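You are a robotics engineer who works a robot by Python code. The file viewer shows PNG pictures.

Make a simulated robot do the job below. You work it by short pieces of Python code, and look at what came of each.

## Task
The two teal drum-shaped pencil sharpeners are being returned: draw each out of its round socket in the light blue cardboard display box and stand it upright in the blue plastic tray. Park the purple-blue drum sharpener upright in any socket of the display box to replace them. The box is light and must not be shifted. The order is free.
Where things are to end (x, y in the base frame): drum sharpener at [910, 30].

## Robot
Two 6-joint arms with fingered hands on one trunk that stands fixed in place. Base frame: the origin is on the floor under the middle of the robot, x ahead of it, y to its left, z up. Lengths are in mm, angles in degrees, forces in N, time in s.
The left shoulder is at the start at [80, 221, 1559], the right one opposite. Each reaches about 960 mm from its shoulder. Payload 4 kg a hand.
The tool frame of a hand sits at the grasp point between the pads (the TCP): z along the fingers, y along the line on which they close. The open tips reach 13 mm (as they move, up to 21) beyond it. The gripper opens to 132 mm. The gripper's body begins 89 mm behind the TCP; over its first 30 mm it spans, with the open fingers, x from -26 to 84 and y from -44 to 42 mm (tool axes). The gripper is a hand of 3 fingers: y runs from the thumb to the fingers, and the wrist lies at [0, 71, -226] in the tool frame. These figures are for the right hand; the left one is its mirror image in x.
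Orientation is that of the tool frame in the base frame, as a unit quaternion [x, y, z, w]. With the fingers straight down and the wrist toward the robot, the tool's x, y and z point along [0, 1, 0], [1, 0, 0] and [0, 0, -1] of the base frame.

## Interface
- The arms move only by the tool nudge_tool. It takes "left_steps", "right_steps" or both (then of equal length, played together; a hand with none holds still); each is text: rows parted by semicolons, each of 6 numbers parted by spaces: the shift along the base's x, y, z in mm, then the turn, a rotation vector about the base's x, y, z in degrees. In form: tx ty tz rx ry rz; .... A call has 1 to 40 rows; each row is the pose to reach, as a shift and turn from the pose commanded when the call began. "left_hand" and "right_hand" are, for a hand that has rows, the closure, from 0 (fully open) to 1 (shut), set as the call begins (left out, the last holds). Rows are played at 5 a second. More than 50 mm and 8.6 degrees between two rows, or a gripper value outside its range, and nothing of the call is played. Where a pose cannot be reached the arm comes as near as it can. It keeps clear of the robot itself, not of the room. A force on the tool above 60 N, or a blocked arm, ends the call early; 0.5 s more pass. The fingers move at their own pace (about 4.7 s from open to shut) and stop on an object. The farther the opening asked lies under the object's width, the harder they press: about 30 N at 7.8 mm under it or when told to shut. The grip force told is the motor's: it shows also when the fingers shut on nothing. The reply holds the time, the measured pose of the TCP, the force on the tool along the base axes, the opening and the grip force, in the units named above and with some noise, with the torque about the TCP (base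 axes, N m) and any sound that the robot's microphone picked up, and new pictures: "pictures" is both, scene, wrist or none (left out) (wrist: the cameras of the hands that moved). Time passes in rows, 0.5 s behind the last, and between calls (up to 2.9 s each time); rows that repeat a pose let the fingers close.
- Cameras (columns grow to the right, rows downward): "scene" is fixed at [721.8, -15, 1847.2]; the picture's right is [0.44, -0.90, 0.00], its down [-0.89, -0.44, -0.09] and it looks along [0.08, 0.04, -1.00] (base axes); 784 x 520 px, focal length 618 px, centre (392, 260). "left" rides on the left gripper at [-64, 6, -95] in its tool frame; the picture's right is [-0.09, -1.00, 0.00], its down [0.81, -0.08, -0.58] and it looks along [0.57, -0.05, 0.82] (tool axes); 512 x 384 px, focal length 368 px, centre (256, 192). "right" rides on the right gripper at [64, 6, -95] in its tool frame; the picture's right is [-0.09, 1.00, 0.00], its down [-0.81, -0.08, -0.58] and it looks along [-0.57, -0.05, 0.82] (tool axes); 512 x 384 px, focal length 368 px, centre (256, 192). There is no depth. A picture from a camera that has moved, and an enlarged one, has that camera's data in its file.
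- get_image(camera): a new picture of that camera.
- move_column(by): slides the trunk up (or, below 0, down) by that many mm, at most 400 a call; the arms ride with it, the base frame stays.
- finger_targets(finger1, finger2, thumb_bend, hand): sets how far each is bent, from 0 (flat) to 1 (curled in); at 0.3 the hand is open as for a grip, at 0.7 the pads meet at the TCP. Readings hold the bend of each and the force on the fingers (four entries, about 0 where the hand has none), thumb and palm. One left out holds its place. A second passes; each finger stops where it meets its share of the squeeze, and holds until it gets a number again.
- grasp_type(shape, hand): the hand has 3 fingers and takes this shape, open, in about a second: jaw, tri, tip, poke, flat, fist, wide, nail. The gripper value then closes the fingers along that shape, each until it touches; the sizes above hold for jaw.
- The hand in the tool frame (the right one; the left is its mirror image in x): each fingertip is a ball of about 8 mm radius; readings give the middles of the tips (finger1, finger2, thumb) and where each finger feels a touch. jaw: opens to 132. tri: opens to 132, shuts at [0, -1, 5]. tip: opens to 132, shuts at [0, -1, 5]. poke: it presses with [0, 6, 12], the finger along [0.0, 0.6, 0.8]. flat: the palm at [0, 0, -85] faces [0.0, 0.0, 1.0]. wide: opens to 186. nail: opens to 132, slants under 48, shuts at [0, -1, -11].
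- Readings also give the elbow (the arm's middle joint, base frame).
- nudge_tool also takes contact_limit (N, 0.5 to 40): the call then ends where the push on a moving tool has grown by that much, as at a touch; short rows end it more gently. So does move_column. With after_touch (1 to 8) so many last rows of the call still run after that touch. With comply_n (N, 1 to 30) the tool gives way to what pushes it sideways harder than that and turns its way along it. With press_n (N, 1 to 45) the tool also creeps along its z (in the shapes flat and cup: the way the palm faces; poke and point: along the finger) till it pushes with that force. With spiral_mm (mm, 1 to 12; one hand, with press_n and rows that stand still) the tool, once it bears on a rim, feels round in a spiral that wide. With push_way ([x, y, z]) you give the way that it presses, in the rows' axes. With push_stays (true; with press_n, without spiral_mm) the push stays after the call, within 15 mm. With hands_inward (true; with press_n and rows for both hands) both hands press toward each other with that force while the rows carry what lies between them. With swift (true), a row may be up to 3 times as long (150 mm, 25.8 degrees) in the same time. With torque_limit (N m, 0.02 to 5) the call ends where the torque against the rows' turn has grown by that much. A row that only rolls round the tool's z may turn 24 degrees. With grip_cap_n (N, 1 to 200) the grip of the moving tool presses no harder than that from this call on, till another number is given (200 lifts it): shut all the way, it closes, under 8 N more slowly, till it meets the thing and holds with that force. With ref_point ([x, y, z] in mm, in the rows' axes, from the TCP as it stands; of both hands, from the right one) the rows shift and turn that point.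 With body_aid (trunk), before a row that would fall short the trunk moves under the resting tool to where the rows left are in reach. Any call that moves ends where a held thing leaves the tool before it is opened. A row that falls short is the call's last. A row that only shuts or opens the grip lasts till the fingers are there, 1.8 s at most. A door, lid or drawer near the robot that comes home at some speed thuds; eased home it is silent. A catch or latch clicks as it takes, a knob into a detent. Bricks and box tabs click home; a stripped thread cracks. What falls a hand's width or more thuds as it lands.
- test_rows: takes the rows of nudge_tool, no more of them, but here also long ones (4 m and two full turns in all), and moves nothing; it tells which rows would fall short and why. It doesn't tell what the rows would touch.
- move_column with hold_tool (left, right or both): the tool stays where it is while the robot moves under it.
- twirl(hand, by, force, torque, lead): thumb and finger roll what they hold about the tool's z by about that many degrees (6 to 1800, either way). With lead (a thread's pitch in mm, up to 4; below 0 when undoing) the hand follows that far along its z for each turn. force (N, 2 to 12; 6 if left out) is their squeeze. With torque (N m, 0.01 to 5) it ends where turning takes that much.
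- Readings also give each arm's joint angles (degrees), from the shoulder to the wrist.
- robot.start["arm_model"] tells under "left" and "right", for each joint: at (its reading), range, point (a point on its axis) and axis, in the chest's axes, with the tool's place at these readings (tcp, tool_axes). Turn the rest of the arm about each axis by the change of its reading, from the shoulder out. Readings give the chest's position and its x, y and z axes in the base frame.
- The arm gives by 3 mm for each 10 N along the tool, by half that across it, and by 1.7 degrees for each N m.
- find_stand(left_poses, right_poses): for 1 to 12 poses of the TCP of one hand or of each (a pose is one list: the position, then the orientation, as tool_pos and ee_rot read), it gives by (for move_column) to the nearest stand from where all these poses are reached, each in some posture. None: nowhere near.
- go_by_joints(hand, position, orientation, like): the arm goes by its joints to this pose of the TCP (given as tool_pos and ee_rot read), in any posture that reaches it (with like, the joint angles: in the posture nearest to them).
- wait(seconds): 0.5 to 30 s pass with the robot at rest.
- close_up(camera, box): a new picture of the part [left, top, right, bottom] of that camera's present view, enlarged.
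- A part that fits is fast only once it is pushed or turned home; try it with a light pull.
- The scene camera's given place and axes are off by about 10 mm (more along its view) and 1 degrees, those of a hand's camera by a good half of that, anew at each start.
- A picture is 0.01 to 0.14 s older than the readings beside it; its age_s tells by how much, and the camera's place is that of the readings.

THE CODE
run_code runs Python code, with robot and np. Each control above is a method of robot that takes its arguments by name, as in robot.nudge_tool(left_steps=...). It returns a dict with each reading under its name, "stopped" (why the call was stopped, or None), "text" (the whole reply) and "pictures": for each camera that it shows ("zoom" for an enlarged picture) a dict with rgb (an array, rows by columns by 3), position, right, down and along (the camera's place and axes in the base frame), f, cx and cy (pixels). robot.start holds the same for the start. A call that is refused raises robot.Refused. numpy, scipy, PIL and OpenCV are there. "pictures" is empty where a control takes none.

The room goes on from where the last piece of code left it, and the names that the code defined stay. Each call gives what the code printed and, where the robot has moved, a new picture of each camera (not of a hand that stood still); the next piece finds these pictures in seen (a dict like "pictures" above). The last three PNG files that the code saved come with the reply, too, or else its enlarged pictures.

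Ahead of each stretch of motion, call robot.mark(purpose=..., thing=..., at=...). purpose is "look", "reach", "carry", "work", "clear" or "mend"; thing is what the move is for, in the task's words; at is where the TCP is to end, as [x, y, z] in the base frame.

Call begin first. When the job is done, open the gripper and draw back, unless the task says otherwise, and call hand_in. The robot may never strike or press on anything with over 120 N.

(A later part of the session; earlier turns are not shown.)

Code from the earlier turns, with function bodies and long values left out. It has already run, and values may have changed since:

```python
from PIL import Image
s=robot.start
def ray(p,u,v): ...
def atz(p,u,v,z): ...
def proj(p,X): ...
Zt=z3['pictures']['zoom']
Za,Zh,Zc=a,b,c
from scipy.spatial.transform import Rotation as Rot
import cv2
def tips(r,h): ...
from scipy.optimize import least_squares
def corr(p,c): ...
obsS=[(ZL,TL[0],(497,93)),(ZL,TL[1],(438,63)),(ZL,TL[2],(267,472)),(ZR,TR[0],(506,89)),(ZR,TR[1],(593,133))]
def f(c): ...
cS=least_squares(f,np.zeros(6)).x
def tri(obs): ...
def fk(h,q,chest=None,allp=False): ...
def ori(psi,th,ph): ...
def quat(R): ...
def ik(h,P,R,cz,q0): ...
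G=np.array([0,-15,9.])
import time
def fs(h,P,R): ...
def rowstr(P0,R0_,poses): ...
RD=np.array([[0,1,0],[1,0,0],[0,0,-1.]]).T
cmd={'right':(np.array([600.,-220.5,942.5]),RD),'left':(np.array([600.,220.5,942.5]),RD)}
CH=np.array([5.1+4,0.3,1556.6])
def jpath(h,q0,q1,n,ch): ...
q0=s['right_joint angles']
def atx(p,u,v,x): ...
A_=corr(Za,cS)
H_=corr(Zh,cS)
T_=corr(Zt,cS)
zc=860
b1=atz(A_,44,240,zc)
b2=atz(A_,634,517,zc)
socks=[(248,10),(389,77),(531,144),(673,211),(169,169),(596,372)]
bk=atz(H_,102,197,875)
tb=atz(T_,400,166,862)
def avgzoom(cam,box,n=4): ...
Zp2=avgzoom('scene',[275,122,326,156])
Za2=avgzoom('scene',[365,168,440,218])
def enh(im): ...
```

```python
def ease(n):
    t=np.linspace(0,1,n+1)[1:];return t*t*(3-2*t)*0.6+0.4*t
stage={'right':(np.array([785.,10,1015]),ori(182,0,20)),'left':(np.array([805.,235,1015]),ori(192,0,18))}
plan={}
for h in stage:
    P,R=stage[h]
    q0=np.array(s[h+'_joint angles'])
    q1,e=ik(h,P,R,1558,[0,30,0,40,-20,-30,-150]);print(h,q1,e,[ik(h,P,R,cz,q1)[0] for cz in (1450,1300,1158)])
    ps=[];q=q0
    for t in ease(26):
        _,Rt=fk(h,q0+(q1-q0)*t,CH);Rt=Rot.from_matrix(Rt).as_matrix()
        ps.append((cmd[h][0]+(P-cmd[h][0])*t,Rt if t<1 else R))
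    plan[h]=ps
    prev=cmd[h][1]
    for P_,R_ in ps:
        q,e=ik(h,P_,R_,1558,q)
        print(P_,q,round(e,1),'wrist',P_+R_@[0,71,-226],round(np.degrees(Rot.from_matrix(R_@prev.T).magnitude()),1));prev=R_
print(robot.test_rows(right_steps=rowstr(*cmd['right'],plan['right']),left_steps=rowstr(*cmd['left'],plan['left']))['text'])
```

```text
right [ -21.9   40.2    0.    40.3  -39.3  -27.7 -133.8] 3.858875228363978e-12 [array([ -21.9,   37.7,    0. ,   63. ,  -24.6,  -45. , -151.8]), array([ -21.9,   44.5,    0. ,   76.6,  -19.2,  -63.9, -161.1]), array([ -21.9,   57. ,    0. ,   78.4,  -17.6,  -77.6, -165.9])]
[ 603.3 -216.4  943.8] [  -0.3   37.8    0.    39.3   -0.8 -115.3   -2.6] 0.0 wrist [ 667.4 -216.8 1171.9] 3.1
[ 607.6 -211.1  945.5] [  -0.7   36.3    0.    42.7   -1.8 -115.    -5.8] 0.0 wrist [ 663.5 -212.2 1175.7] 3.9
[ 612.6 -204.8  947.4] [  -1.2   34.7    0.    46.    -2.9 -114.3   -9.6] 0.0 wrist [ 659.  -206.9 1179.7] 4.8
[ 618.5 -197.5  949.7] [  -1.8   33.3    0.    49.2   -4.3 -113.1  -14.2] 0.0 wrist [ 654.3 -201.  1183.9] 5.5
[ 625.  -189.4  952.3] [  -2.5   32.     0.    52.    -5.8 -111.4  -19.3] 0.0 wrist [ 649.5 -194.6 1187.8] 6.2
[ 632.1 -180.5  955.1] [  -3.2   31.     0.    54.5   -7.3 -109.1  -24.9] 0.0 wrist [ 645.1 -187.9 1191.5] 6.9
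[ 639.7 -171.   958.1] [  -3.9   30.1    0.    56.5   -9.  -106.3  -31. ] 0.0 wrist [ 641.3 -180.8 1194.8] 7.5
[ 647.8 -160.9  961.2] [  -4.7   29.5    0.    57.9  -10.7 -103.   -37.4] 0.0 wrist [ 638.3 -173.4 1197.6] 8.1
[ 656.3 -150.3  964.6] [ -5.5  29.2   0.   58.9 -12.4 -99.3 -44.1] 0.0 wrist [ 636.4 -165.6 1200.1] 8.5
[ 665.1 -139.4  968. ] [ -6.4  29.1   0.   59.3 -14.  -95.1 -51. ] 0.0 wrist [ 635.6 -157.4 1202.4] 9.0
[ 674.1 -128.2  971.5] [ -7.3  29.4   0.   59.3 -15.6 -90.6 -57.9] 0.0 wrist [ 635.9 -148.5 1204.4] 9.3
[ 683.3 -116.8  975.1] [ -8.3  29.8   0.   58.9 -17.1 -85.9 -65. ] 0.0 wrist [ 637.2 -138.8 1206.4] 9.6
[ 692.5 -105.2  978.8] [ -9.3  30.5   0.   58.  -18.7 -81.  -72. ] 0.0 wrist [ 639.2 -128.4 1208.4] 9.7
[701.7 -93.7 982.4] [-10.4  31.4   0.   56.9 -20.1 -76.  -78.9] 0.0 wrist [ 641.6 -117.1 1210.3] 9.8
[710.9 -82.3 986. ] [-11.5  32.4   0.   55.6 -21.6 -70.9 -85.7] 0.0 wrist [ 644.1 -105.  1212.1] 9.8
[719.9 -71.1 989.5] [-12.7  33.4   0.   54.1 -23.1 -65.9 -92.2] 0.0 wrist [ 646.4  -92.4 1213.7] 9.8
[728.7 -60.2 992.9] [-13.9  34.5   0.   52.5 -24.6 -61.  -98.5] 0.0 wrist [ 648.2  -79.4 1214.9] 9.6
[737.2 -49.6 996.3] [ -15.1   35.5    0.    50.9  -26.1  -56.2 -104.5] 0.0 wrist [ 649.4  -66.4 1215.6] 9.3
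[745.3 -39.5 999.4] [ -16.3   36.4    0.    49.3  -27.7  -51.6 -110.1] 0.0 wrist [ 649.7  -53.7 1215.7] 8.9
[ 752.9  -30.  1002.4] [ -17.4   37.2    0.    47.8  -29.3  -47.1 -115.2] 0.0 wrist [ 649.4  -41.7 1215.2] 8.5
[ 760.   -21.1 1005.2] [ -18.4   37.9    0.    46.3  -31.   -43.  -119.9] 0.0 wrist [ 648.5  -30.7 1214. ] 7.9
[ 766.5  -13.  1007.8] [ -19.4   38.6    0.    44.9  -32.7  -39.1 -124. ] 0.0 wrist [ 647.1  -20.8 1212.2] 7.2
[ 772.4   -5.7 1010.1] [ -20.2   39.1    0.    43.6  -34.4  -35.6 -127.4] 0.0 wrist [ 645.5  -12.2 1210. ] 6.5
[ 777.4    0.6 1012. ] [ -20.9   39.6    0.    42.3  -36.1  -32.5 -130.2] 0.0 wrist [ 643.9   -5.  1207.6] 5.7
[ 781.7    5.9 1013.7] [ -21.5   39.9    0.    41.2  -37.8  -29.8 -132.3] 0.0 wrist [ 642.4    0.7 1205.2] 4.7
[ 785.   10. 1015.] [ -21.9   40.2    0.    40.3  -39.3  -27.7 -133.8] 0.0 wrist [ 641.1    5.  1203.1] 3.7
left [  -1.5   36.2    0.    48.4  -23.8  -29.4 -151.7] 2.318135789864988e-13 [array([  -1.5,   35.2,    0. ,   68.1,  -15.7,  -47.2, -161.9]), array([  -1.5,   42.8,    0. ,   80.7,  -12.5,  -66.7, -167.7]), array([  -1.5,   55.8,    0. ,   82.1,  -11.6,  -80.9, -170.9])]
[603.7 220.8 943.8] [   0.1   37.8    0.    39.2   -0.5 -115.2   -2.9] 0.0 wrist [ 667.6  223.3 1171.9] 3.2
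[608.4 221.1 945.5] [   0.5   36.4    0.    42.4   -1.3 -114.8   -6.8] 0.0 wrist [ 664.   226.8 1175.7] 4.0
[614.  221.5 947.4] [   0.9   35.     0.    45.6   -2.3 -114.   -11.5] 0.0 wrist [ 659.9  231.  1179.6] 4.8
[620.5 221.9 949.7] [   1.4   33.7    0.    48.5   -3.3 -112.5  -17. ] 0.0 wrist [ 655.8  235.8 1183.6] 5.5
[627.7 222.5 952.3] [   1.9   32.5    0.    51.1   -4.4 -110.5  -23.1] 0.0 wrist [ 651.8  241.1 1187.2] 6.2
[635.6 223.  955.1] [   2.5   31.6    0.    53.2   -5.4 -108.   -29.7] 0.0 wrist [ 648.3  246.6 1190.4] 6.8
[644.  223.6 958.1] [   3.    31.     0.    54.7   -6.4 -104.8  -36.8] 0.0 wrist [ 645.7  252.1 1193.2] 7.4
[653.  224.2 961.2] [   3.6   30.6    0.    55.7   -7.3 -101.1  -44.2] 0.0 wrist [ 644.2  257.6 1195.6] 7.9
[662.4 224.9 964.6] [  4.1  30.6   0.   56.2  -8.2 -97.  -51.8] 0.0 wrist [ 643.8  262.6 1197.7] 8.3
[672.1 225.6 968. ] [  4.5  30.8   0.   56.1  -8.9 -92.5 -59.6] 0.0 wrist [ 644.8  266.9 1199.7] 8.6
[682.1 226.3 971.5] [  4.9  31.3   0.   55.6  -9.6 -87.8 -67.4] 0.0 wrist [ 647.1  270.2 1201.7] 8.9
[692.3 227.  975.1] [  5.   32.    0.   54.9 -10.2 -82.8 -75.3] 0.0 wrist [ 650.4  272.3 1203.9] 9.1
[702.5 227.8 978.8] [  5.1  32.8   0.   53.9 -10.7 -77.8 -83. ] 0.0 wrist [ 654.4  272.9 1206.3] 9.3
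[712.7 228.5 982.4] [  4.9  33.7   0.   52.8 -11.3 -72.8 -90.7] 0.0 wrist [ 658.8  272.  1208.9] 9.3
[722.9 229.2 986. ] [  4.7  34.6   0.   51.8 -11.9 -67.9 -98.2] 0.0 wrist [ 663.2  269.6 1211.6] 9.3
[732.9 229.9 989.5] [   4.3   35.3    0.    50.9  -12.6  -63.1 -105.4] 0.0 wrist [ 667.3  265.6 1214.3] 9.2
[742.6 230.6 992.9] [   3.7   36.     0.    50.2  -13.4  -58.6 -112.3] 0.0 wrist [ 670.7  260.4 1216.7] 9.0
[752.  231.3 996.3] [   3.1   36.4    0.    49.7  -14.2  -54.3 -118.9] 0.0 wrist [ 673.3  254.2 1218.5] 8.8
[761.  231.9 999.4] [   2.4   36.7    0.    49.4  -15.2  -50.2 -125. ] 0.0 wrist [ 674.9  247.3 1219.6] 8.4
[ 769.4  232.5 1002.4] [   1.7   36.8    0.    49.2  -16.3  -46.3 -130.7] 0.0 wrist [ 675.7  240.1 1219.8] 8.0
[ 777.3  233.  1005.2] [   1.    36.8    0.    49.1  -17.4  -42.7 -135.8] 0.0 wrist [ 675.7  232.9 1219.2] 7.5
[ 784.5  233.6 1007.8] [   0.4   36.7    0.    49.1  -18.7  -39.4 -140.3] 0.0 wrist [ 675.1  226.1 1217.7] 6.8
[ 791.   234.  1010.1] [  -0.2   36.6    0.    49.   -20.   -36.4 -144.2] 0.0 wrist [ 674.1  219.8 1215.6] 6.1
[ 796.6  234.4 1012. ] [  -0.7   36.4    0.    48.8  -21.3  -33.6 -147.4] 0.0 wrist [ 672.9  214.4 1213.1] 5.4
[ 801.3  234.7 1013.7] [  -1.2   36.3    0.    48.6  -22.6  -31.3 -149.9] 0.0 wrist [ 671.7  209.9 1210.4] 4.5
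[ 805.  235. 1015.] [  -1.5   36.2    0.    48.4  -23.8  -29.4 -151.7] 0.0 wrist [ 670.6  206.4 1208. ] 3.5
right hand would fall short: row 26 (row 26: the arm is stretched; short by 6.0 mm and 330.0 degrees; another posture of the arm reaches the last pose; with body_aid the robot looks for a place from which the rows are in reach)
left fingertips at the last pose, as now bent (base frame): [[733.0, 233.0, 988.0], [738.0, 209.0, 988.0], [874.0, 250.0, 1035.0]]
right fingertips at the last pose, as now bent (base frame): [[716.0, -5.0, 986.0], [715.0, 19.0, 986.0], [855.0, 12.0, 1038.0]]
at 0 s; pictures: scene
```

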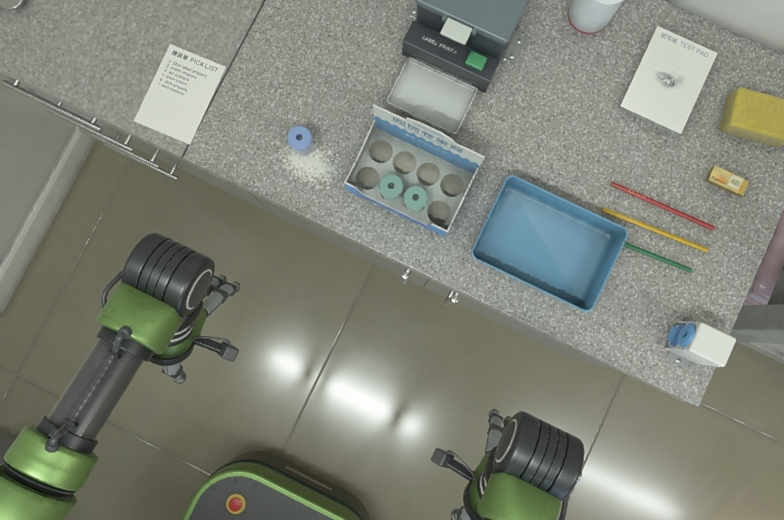

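```python
def rowstr(P0,R0_,poses):
    out=[];prev=np.zeros(3)
    for P,R in poses:
        rv=Rot.from_matrix(R@R0_.T).as_rotvec(degrees=True);n=np.linalg.norm(rv)
        if n>90:
            alt=rv*(n-360)/n
            if np.linalg.norm(alt-prev)<np.linalg.norm(rv-prev):rv=alt
        prev=rv
        out.append(' '.join(f'{x:.2f}' for x in np.r_[P-P0,rv]))
    return '; '.join(out)
stage['left']=(np.array([805.,240,1015]),ori(197,0,18))
for h in stage:
    P,R=stage[h];q0=np.array(s[h+'_joint angles'])
    q1,e=ik(h,P,R,1558,[0,30,0,40,-20,-30,-150]);print(q1,ik(h,P,R,1158,q1))
    ps=[]
    for t in ease(32):
        _,Rt=fk(h,q0+(q1-q0)*t,CH);Rt=Rot.from_matrix(Rt).as_matrix()
        ps.append((cmd[h][0]+(P-cmd[h][0])*t,Rt if t<1 else R))
    plan[h]=ps
t=robot.test_rows(right_steps=rowstr(*cmd['right'],plan['right']),left_steps=rowstr(*cmd['left'],plan['left']))['text'];print(t)
def play(plans,**kw):
    a={h+'_steps':rowstr(*cmd[h],ps) for h,ps in plans.items()}
    r=robot.nudge_tool(**a,**kw)
    for h,ps in plans.items():
        cmd[h]=ps[-1] if not r['stopped'] else (np.array(r[h+'_tool_pos']),Rot.from_quat(r[h+'_ee_rot']).as_matrix())
    return r
if 'fall short' not in t:
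    robot.mark(purpose='reach',thing='teal drum-shaped pencil sharpener',at=[785,10,1015])
    r=robot.finger_targets(finger1=0.76,finger2=0.76,thumb_bend=0.36,hand='right')
    print(r['right_bend'],r['right_fingertips'])
    r=play(plan);print(r['text'])
```

```text
[ -21.9   40.2    0.    40.3  -39.3  -27.7 -133.8] (array([ -21.9,   57. ,    0. ,   78.4,  -17.6,  -77.6, -165.9]), np.float64(3.021738312771011e-13))
[  -2.2   37.     0.    47.   -32.2  -31.5 -141.4] (array([  -2.2,   56.2,    0. ,   81.2,  -16.4,  -81.3, -167. ]), np.float64(5.576400660494184e-13))
every row is in reach
left fingertips at the last pose, as now bent (base frame): [[734.0, 232.0, 988.0], [741.0, 209.0, 988.0], [873.0, 262.0, 1035.0]]
right fingertips at the last pose, as now bent (base frame): [[716.0, -5.0, 986.0], [715.0, 19.0, 986.0], [855.0, 12.0, 1038.0]]
[0.76, 0.76, 0.37] [[11.8, -1.8, -1.9], [-12.4, -2.1, -3.1], [-0.6, -65.1, 3.4]]
time_s: 9.1
left_tool_pos: [803.1, 240.0, 1014.6]
left_ee_rot: [0.795, -0.587, 0.092, -0.124]
left_force: [-0.3, 0.6, -0.2]
left_ft_torque: [0.03, -0.01, 0.01]
left_grip_width: 131.8
left_finger_force: 0.0
left_shape: jaw
left_bend: [0.3, 0.3, 0.3]
left_finger forces: [0.0, 0.0, 0.1, 0.0, 0.0, 0.0]
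left_fingertips: [[-11.7, 74.2, 5.5], [12.0, 74.3, 5.6], [0.6, -74.9, 3.2]]
left_joint angles: [-2.1, 36.0, 0.0, 49.1, -31.4, -32.4, -142.3]
left_elbow: [331.8, 209.3, 1278.2]
right_tool_pos: [783.8, 10.9, 1015.6]
right_ee_rot: [0.707, -0.686, 0.119, -0.122]
right_force: [0.3, 0.4, 0.1]
right_ft_torque: [0.03, -0.01, 0.01]
right_grip_width: 49.1
right_finger_force: 0.1
right_shape: fingers
right_bend: [0.76, 0.76, 0.37]
right_finger forces: [0.0, 0.0, 0.0, 0.0, 0.1, 0.0]
right_fingertips: [[11.8, -1.8, -1.9], [-12.4, -2.1, -3.1], [-0.6, -65.1, 3.4]]
right_joint angles: [-22.1, 39.9, 0.0, 41.4, -39.1, -28.6, -134.0]
right_elbow: [329.3, -116.6, 1292.1]
left joints allow a turn about the tool's z of: [10.0, -50.0]
right joints allow a turn about the tool's z of: [30.0, -10.0]
trunk travel left (down, up): [-811.0, 29.0]
chest position: [6.3, 1.4, 1558.6]
chest axes: [[1.0, 0.0, -0.0037], [0.0, 1.0, -0.0006], [0.0037, 0.0006, 1.0]]
at 9 s; pictures: scene, right, left
```

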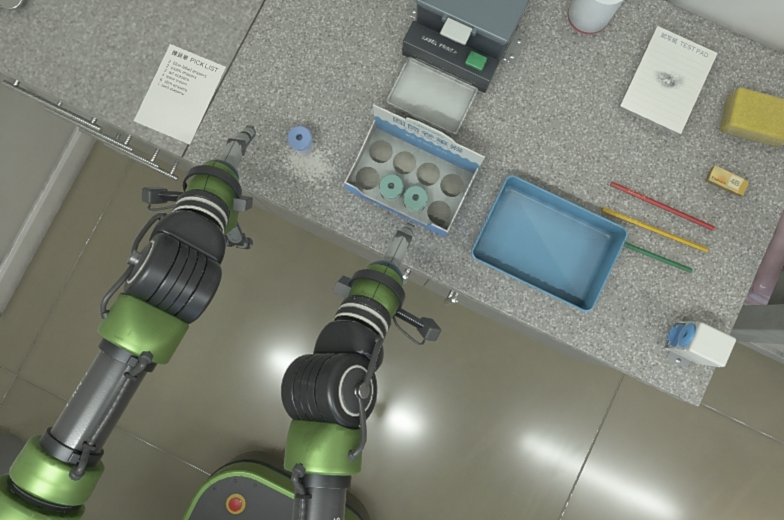

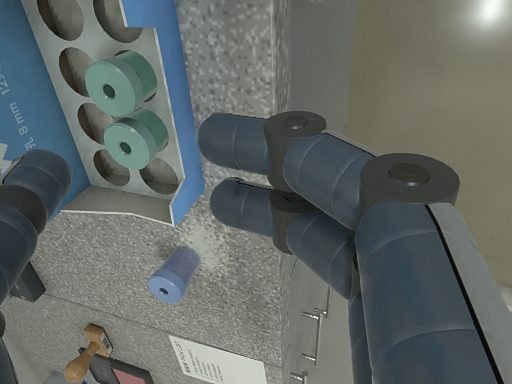

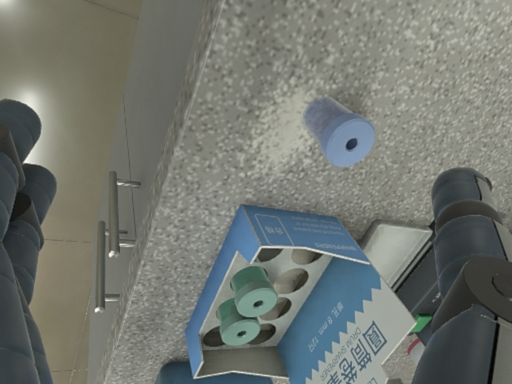

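```python
r1=r;V1=dict(seen)
R1=avgzoom('right',[0,0,300,230],3);L1=avgzoom('left',[170,195,422,384],3);L1p=avgzoom('left',[280,85,400,175],3)
R1p=avgzoom('right',[120,230,240,320],3)
for i,p in enumerate([R1,L1,L1p]):
    Image.fromarray(p['rgb']).resize((p['rgb'].shape[1]*2,p['rgb'].shape[0]*2),Image.LANCZOS).save(f'z{i}.png');print(p['rgb'].shape,p['f'],p['cx'],p['cy'],p['position'])
```

```text
(384, 512, 3) 615.1 427.4 320.6 [ 749.6  -53.5 1101.1]
(384, 512, 3) 748.6 174.7 -6.1 [ 752.   290.8 1103.3]
(384, 512, 3) 1572.0 -102.4 456.5 [ 752.   290.8 1103.3]
at 9 s; pictures: z0.png, z1.png, z2.png
```

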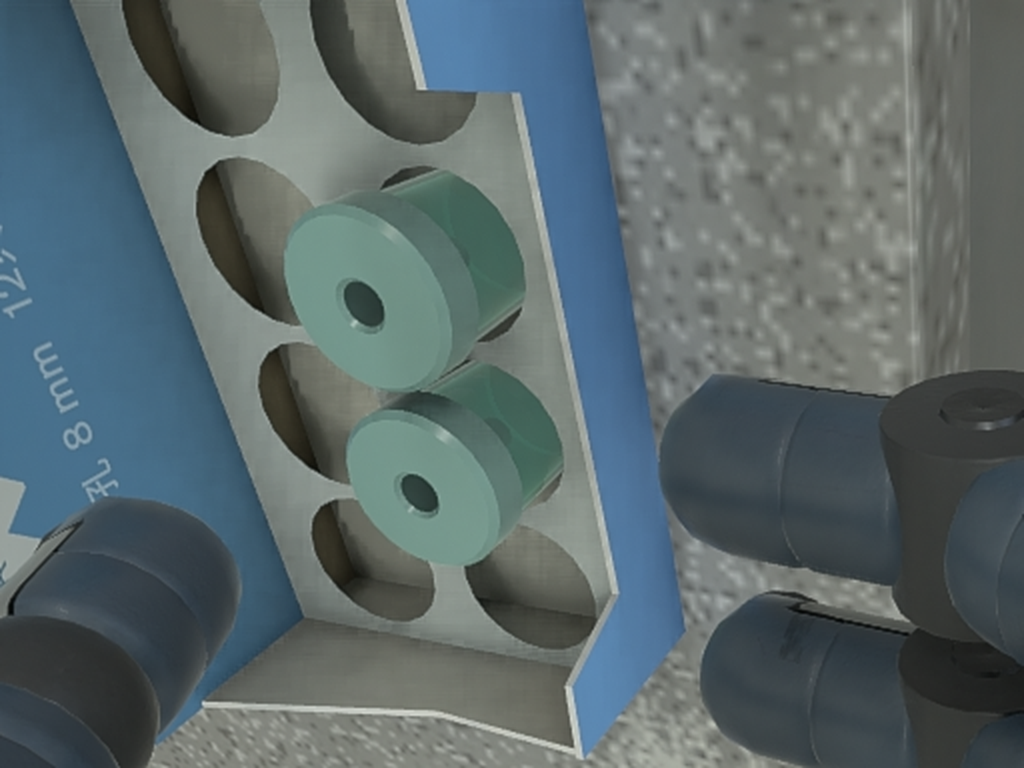

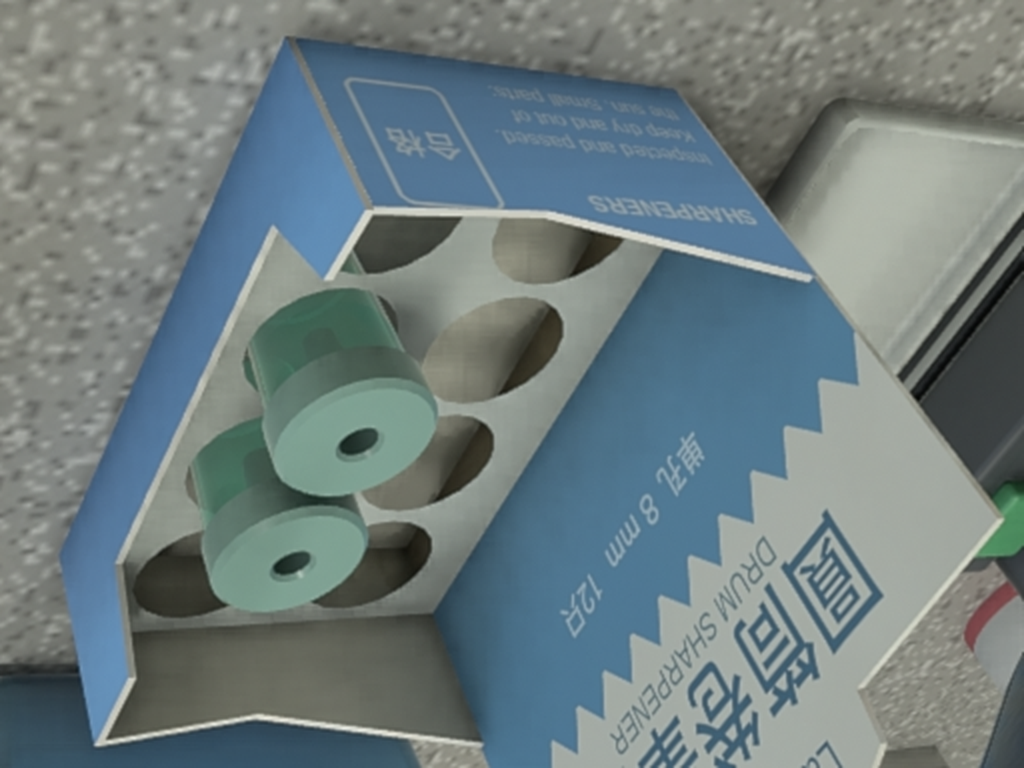

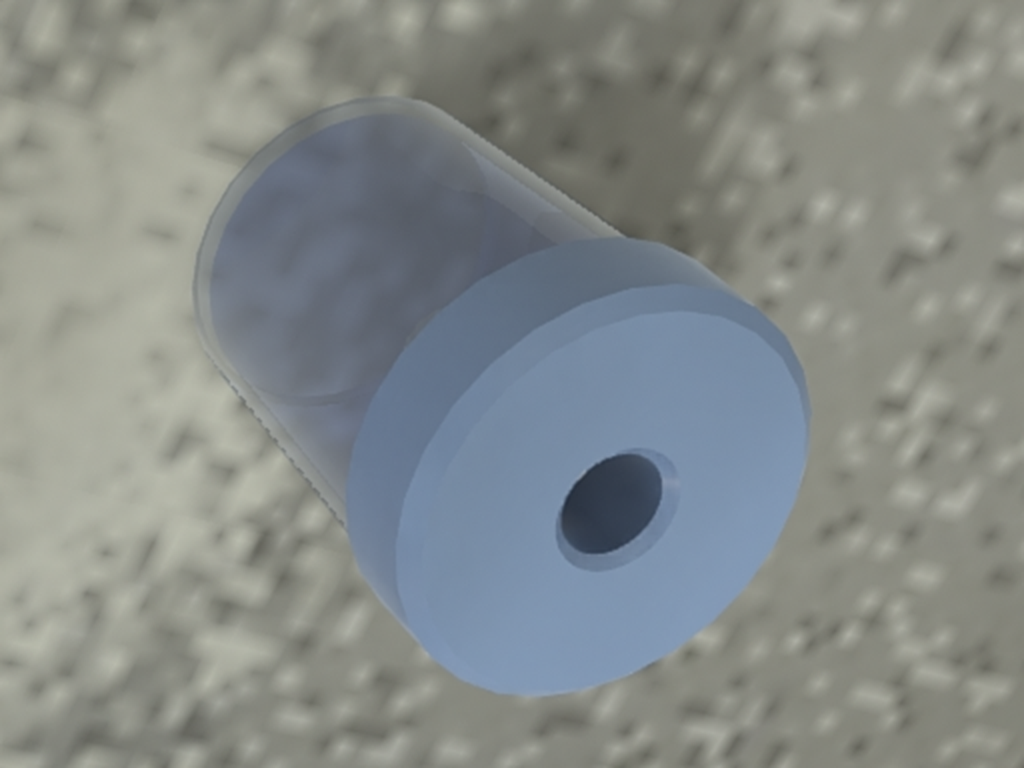

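```python
def corrH(p,c):
    B=np.array([p['right'],p['down'],p['along']]).T
    q=dict(p);q['position']=p['position']+B@c[:3]
    B2=B@Rot.from_rotvec(np.radians(c[3:6])).as_matrix()
    q['right'],q['down'],q['along']=B2.T
    return q
def toolcam(h,p):
    sg=1 if h=='right' else -1
    Rt=Rot.from_quat(s[h+'_ee_rot']).as_matrix();p0=s['pictures'][h]
    q=dict(p);q['position']=Rt.T@(p0['position']-np.array(s[h+'_tool_pos']))
    for k in('right','down','along'):q[k]=Rt.T@p0[k]
    return q
for h in('right','left'):
    Rt=Rot.from_quat(r1[h+'_ee_rot']).as_matrix()
    print(toolcam(h,R1)['position'],Rt.T@(V1[h]['position']-r1[h+'_tool_pos']),toolcam(h,R1)['along']*1000,Rt.T@V1[h]['along']*1000)
OBS=[]
def add(cam,p,sc,d,sig=1.0):
    for k,uv in d.items():OBS.append((cam,p,k,np.array(uv)/sc,sig))
add('right',R1,2,dict(tR=(360,305),tL=(416,494),nRt=(421,88),nRb=(517,95),nLb=(613,595),nLt=(570,688),FLt=(580,755),FLb=(684,632),BLi=(303,616),BLt=(203,706),kL=(438,712)))
add('right',V1['right'],1,dict(pu=(165,291.5)))
add('left',L1,2,dict(tL=(359,443),tR=(292,566),nLb=(274,229),nLt=(329,277),FLt=(367,209),FLb=(288,37),nRb=(121,564),nRt=(132,680),FRt=(97,744),FRb=(60,560),BLt=(812,277),kL=(547,214),HL=(1002,520)))
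add('left',L1p,2,dict(pu=(617,510)),1.5)
add('scene',Za,1,dict(tL=(310,213),tR=(455,282),FLt=(29,194),nLt=(102,224),nLb=(139,261),nRb=(526,448),nRt=(551,441),FRt=(646,489),FLb=(44,240),FRb=(634,517)),1.5)
add('scene',Zh,1,dict(BLi=(102,197),BLt=(93,149),HL=(83,60)),1.5)
add('scene',Zp2,1,dict(pu=(371,232)),3)
TIP=[]
ft=np.array(r1['right_fingertips'])
for X,pts in zip(ft,[[(660,462),(664,430),(664,492),(680,522),(705,543)],[(700,680),(705,645),(705,710),(725,738)],[(241,590),(235,555),(215,525),(185,507)]]):
    TIP.append(('right',toolcam('right',R1),X,np.array(pts)/2))
def BA(show=True):
    global CC,PT
    names=sorted({o[2] for o in OBS})
    X0=[tri([(o[1],*o[3]) for o in OBS if o[2]==n])[0] for n in names]
    def unpack(x):return {'scene':x[:6],'right':x[6:12],'left':x[12:18]},x[18],dict(zip(names,x[19:].reshape(-1,3)))
    def g(x,parts=False):
        C,rad,P=unpack(x);a=[];b=[]
        for cam,p,k,uv,sig in OBS:
            q=corr(p,C[cam]) if cam=='scene' else corrH(p,C[cam])
            a+=list((proj(q,P[k])-uv)/sig)
        for cam,p,X,pts in TIP:
            q=corrH(p,C[cam])
            for uv in pts:
                o,d=ray(q,*uv);d/=np.linalg.norm(d);b.append((np.linalg.norm(np.cross(X-o,d))-rad)/0.6)
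        c=list(np.ravel([(proj(corr(p,C['scene']),X)-uv)*900/p['f']/1.5 for p,X,uv in obsS]))
        pr=np.r_[C['scene'][:3]/[7,7,12],C['scene'][3:]/.7,C['right'][:3]/4,C['right'][3:]/.45,C['left'][:3]/4,C['left'][3:]/.45,(rad-8)/.3]
        return (a,b,c,pr) if parts else np.r_[a,b,c,pr]
    o=least_squares(g,np.r_[cS,np.zeros(12),8,np.ravel(X0)],loss='soft_l1',f_scale=2)
    CC,rad,PT=unpack(o.x)
    if show:
        print(CC,rad)
        for k in PT:print(k,PT[k])
        for z in g(o.x,True):print(np.array(z))
BA()
```

```text
[ 62.7   5.6 -93.5] [ 63.4   5.3 -92.6] [-573.2  -51.   817.8] [-571.2  -55.   819. ]
[-63.    7.1 -95. ] [-63.5   5.2 -94.9] [574.  -51.4 817.3] [571.7 -55.1 818.6]
{'scene': array([ 5.3, -4. , -6.4,  0.1, -0.5, -0.2]), 'right': array([ 4.9,  5.3, -2.6, -0.2,  0.2, -0.6]), 'left': array([ 3.4,  0.1, -7.3, -0.1,  0.2,  0.2])} 8.666453088408064
BLi [992.2 134.9 895.7]
BLt [991.5 136.3 934.5]
FLb [887.  136.9 871.1]
FLt [887.3 136.7 924. ]
FRb [887.9 -37.1 871.2]
FRt [887.3 -35.7 923. ]
HL [991.9 137.2 996.1]
kL [930.3 135.9 920.3]
nLb [887.7 107.6 898.4]
nLt [888.  117.4 922.1]
nRb [887.9  -3.1 897.3]
nRt [887.8  -9.4 923.6]
pu [920.3 230.5 921.2]
tL [913.9  70.9 923.1]
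tR [913.9  29.9 923.4]
[ 0.5  0.7  0.7  0.1 -0.   0.6 -0.9 -1.   0.2 -0.1 -0.9 -0.8  1.1  0.7 -0.1 -0.1  0.1  0.1  0.2 -0.5 -0.1  0.  -1.2  0.3  0.3  0.3  0.4  0.   1.2  0.   0.2
  0.  -0.2  0.  -1.   0.1 -1.4 -0.2 -0.1 -0.2 -0.2  0.   0.8 -0.  -0.2  0.4 -0.1 -0.1  0.  -0.   0.1 -0.3  0.3 -0.2  0.9  0.2  0.9 -0.7 -1.   0.6 -0.1  0.9
 -1.4 -0.7  0.8  0.3  0.  -0.2 -0.1 -0.9 -0.1  0.6  0.1 -0.  -0.4 -0.4  0.   0.   0.2  0.4]
[ 0.1 -0.3  0.7  1.1  1.1 -0.2  0.3 -0.2 -0.7 -0.   0.3  0.7  0.6]
[-0.1  0.6 -0.3  0.7 -0.7 -1.  -0.2 -0.6  0.2 -0.3]
[ 0.8 -0.6 -0.5  0.2 -0.7 -0.2  1.2  1.3 -0.6 -0.5  0.5 -1.3  0.9  0.  -1.8 -0.2  0.4  0.4  2.2]
at 9 s; pictures: none, as the robot has not moved
```

```python
TC=corrH(toolcam('right',V1['right']),CC['right'])
for x in (20,21,22):print(x,'k3',atx(TC,296,125,x),'k2',atx(TC,408,174,x+.7),'f2 k3',atx(TC,289,198,x-24),'edge',atx(TC,265,126,x),atx(TC,360,176,x+.7),atx(TC,459,178,x+.7))
T_=corr(Zt,CC['scene']);A_=corr(Za,CC['scene'])
for z in (915,925,935):print(z,'inner rim',[atz(T_,*uv,z)[:2] for uv in [(270,62),(605,222),(617,250),(515,475),(480,484),(145,325),(128,295),(232,72)]])
print('floor',[atz(T_,*uv,873)[:2] for uv in [(255,97),(555,241),(566,256),(490,430)]])
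print('socks',[atz(A_,*uv,896)[:2] for uv in socks],140/A_['f']*((atz(A_,389,77,896)-A_['position'])@A_['along']))
def circ(c,r,z,n=72):
    a=np.linspace(0,2*np.pi,n);return np.c_[c[0]+r*np.cos(a),c[1]+r*np.sin(a),np.full(n,z)]
def over(p,q,curves,name,sc=2):
    im=np.array(Image.fromarray(p['rgb']).resize((p['rgb'].shape[1]*sc,p['rgb'].shape[0]*sc),Image.LANCZOS))
    for c in curves:
        for u,v in (proj(q,c) if c.shape[1]==3 else c)*sc:
            if abs(u)<5000 and abs(v)<5000:cv2.circle(im,(int(round(u)),int(round(v))),1,(255,0,0),-1)
    Image.fromarray(im).save(name)
def drum(c):return [circ(c,18.3,c[2]-2),circ(c,18.3,c[2]-13),circ(c,16.6,c[2]-51)]
over(L1p,corrH(L1p,CC['left']),drum(PT['pu']),'z0.png')
Zt2=avgzoom('scene',[462,170,637,315]);Image.fromarray(enh(Zt2['rgb'])).resize((1568,1040),Image.LANCZOS).save('z1.png')
R1f=avgzoom('right',[0,0,512,384],4);Image.fromarray(enh(R1f['rgb'])).resize((1536,1152),Image.LANCZOS).save('z2.png')
```

```text
20 k3 [ 20.   16.9 -15.8] k2 [ 20.7  35.1 -41.5] f2 k3 [ -4.   14.6 -13.1] edge [ 20.    9.3 -15.1] [ 20.7  26.5 -41.1] [ 20.7  43.3 -43.9]
21 k3 [ 21.   16.7 -17.9] k2 [ 21.7  34.5 -43. ] f2 k3 [ -3.   14.5 -14.5] edge [ 21.    9.3 -17.2] [ 21.7  26.1 -42.6] [ 21.7  42.4 -45.3]
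22 k3 [ 22.   16.5 -20. ] k2 [ 22.7  33.9 -44.5] f2 k3 [ -2.   14.5 -15.8] edge [ 22.    9.3 -19.3] [ 22.7  25.7 -44.1] [ 22.7  41.6 -46.7]
915 inner rim [array([1008.9,  -97.1]), array([1008.2, -269.5]), array([ 998.6, -279.8]), array([ 882.3, -279.6]), array([ 871.5, -266.8]), array([870.7, -97. ]), array([879.9, -83.9]), array([996.8, -83.1])]
925 inner rim [array([1005.9,  -96.3]), array([1005.2, -266.8]), array([ 995.7, -277. ]), array([ 880.6, -276.8]), array([ 869.9, -264.1]), array([869.1, -96.1]), array([878.3, -83.2]), array([993.9, -82.4])]
935 inner rim [array([1002.8,  -95.5]), array([1002.1, -264.1]), array([ 992.7, -274.2]), array([ 878.9, -274. ]), array([ 868.4, -261.5]), array([867.6, -95.3]), array([876.6, -82.5]), array([990.9, -81.7])]
floor [array([1002.6, -101.4]), array([1001.8, -262.7]), array([ 997.4, -270.5]), array([ 903.9, -271.8])]
socks [array([960.9, 111.9]), array([960.9,  70.9]), array([961. ,  29.8]), array([961.1, -11.2]), array([913.7, 111.8]), array([914. , -11.4])] 36.59875597489255
at 9 s; pictures: z0.png, z1.png, z2.png
```

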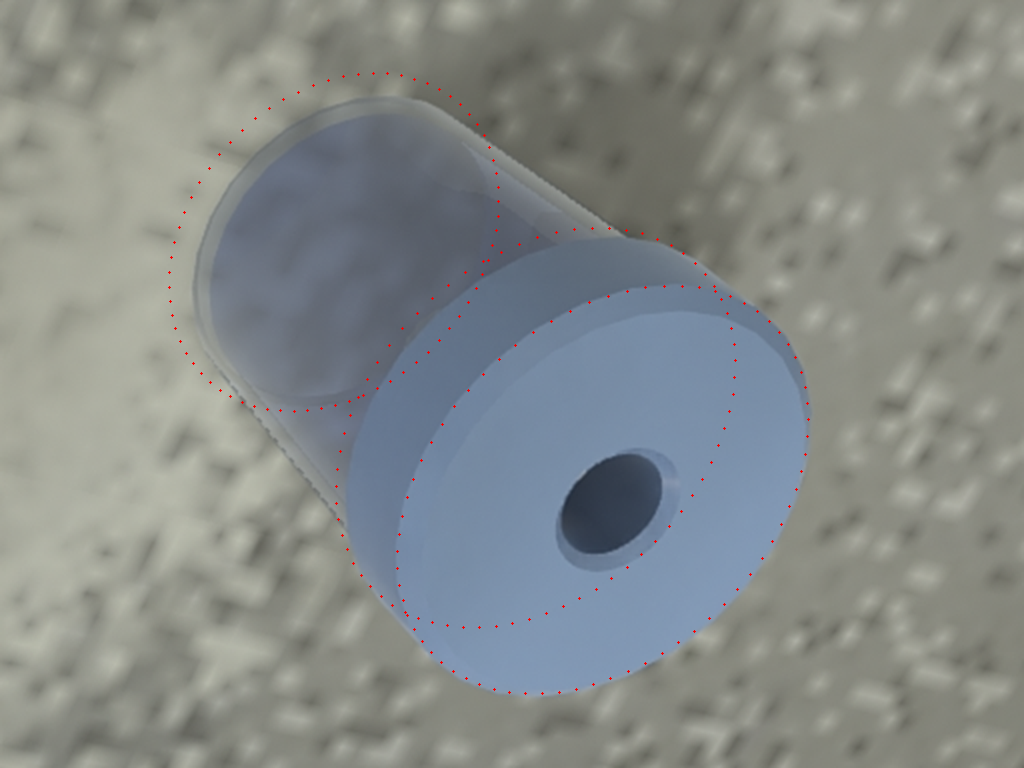

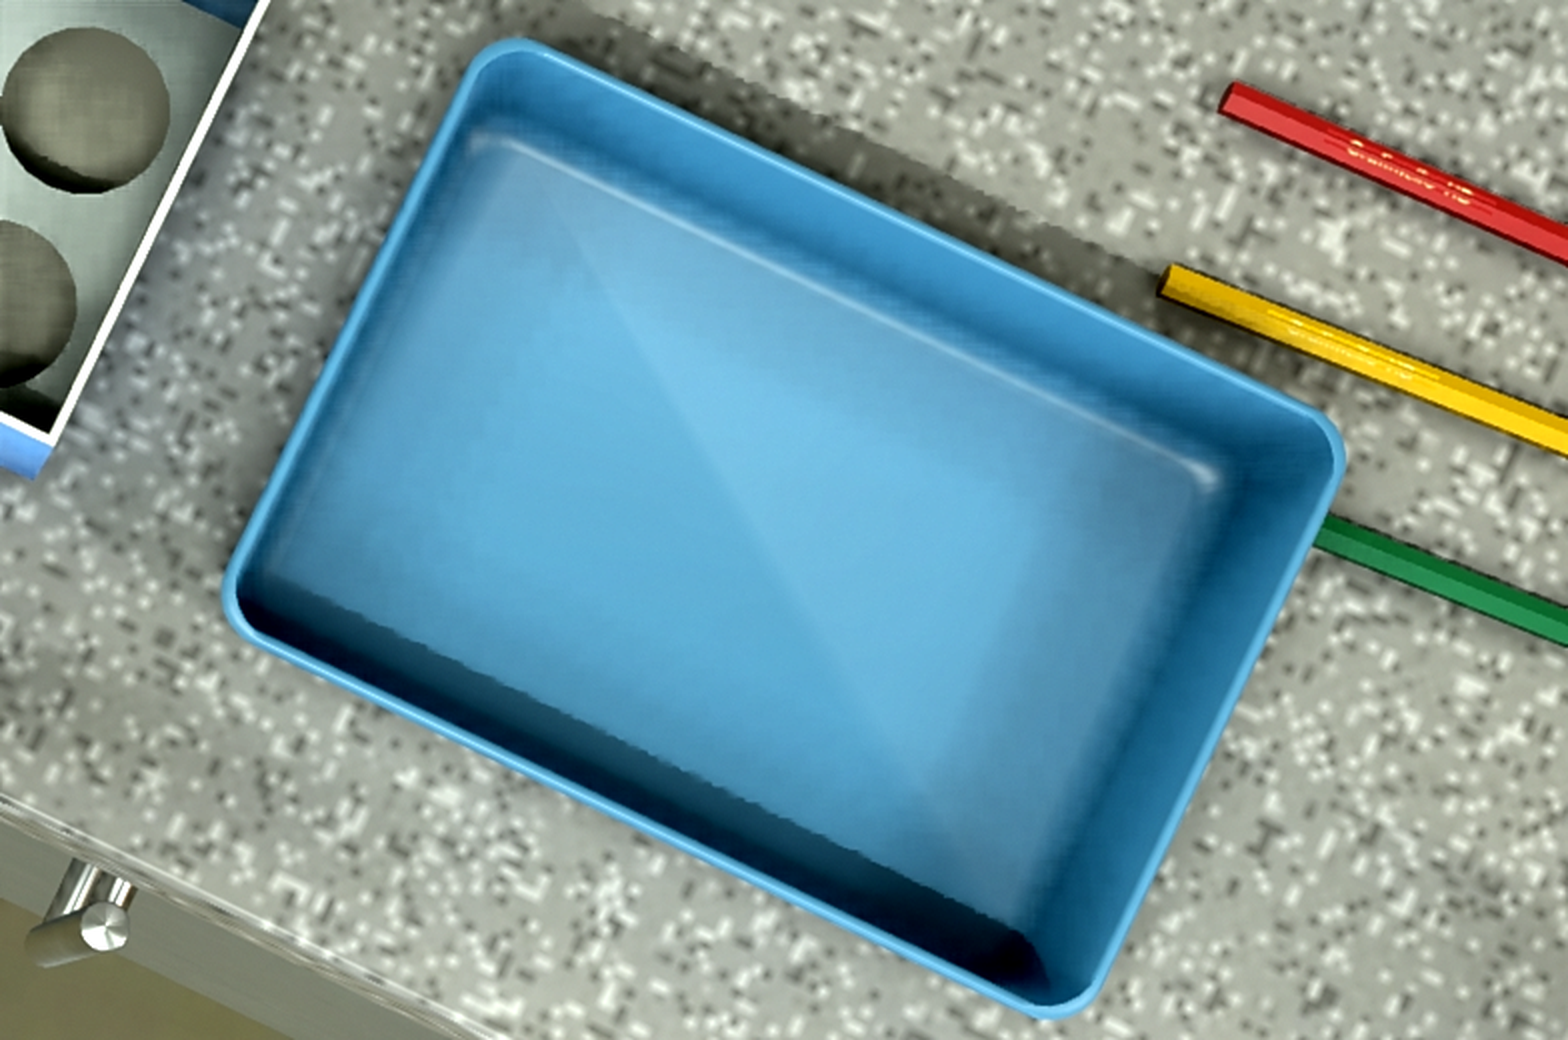

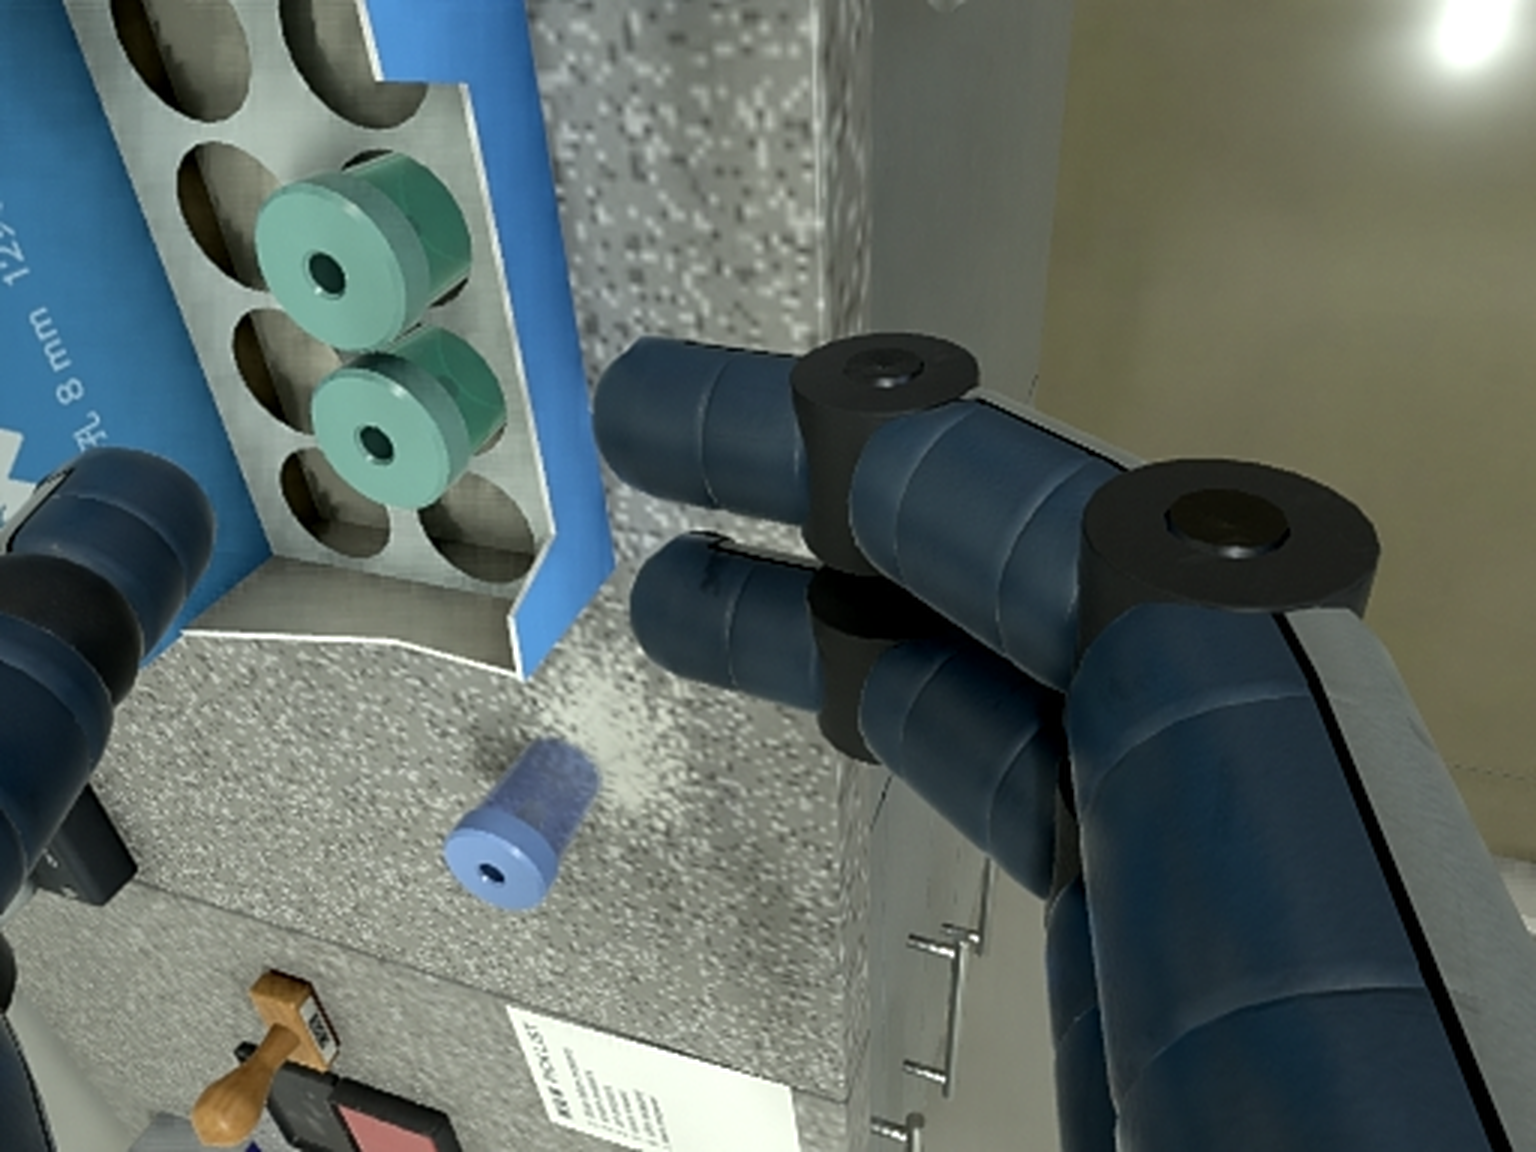

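```python
robot.mark(purpose='reach',thing='teal drum-shaped pencil sharpener',at=[885,28,907])
r=robot.move_column(by=-400,hold_tool='both');print(r['stopped'],r['chest position'])
r=robot.finger_targets(finger1=0.80,finger2=0.795,thumb_bend=0.335,hand='right');print(r['text'])
```

```text
None [5.4, 0.3, 1158.8]
time_s: 17.0
left_tool_pos: [802.7, 239.8, 1015.6]
left_ee_rot: [0.795, -0.587, 0.093, -0.126]
left_force: [-0.2, 0.8, -0.1]
left_mean force: [-0.18, 0.05, -0.13]
left_ft_torque: [0.01, -0.01, -0.02]
left_grip_width: 131.8
left_finger_force: 0.0
left_shape: jaw
left_bend: [0.3, 0.3, 0.3]
left_finger forces: [0.0, 0.1, 0.1, 0.1, 0.0, 0.0]
left_fingertips: [[-11.7, 74.2, 5.5], [12.0, 74.3, 5.6], [0.6, -74.9, 3.2]]
left_joint angles: [-2.1, 56.0, 0.0, 82.4, -16.4, -82.0, -167.2]
left_elbow: [413.6, 209.4, 981.3]
right_tool_pos: [782.6, 8.6, 1016.9]
right_ee_rot: [0.707, -0.686, 0.119, -0.122]
right_force: [-0.2, -0.1, -1.1]
right_mean force: [0.2, 0.05, -0.05]
right_ft_torque: [-0.03, 0.04, 0.0]
right_grip_width: 48.8
right_finger_force: 0.0
right_shape: fingers
right_bend: [0.8, 0.79, 0.34]
right_finger forces: [0.1, 0.0, 0.1, 0.0, 0.0, 0.1]
right_fingertips: [[11.9, -7.8, -8.5], [-11.6, -6.9, -7.2], [-0.3, -70.5, 4.5]]
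right_joint angles: [-22.1, 57.0, 0.0, 79.2, -18.0, -78.4, -165.8]
right_elbow: [389.8, -95.2, 985.6]
trunk travel left (down, up): [-411.0, 429.0]
chest position: [5.3, 0.3, 1158.9]
chest axes: [[1.0, 0.0, -0.004], [0.0, 1.0, -0.0007], [0.004, 0.0007, 1.0]]
at 17 s; pictures: scene
```

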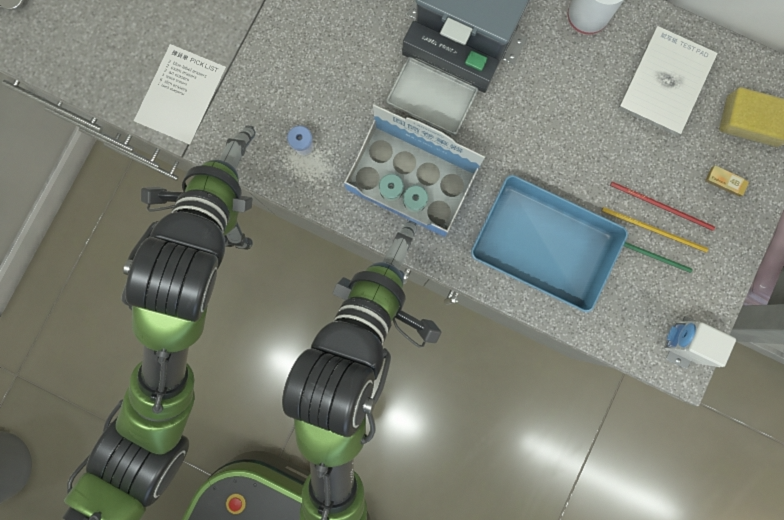

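```python
from scipy.spatial.transform import Slerp
def meas(r,h):return np.array(r[h+'_tool_pos']),Rot.from_quat(r[h+'_ee_rot']).as_matrix()
for h in cmd:cmd[h]=(meas(r,h)[0],cmd[h][1])
F=np.array([0,-7.4,-7.9])
def gpose(top,psi,ph,back=0,up=0,depth=10.5):
    R=ori(psi,0,ph);u=-np.array([np.cos(np.radians(psi)),np.sin(np.radians(psi)),0])
    return np.array(top,float)-(23.5+back)*u+[0,0,up-depth]-R@F,R
from math import comb
def bez(a,b,ctrl,n):
    pts=[a[0]]+[np.array(c,float) for c in ctrl]+[b[0]];k=len(pts)-1
    sl=Slerp([0,1],Rot.from_matrix([a[1],b[1]]))
    return [(sum(comb(k,i)*t**i*(1-t)**(k-i)*pts[i] for i in range(k+1)),sl(min(t,1)).as_matrix()) for t in ease(n)]
def brief(r,h):
    print(r['stopped'],r['time_s'],{k[len(h)+1:]:v for k,v in r.items() if k.startswith(h)},r['chest position']);print('cmd',cmd[h][0])
tR=np.array([913.9,29.9,923.2])
hov=gpose(tR,182,20,back=4,up=28)
print(hov[0],ik('right',*gpose(tR,182,20),1158,r['right_joint angles']))
ps=bez(cmd['right'],hov,[hov[0]+[-15,-2,55]],10)
t=robot.test_rows(right_steps=rowstr(*cmd['right'],ps+[gpose(tR,182,20)]))['text'];print(t)
if 'fall short' not in t:
    r=play({'right':ps});brief(r,'right');r2=r
    R2=avgzoom('right',[0,0,320,240],4)
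    over(R2,corrH(R2,CC['right']),[circ(c,18.3,c[2]-2) for c in (PT['tR'],PT['tL'])]+[np.array(list(PT.values()))],'z0.png',3)
```

```text
[882.2  28.8 930.7] (array([ -20.2,   67.9,    0. ,   34.9,  -22.1,  -46.2, -155. ]), np.float64(6.023416723006513e-13))
every row is in reach
right fingertips at the last pose, as now bent (base frame): [[892.0, 18.0, 913.0], [890.0, 42.0, 912.0], [954.0, 32.0, 923.0]]
None 19.6 {'tool_pos': [882.5, 31.7, 932.0], 'ee_rot': [0.708, -0.686, 0.119, -0.122], 'force': [0.3, -0.5, 0.2], 'ft_torque': [0.0, 0.0, -0.01], 'grip_width': 48.8, 'finger_force': 0.1, 'shape': 'fingers', 'bend': [0.8, 0.79, 0.34], 'finger forces': [0.1, 0.0, 0.1, 0.0, 0.0, 0.0], 'fingertips': [[11.9, -7.8, -8.5], [-11.6, -6.9, -7.2], [-0.3, -70.5, 4.5]], 'joint angles': [-20.6, 68.5, 0.0, 38.8, -21.3, -50.7, -156.5], 'elbow': [420.2, -96.4, 1056.7], "joints allow a turn about the tool's z of": [20.0, -10.0]} [5.7, 0.3, 1158.8]
cmd [882.2  28.8 930.7]
at 20 s; pictures: scene, right, z0.png
```

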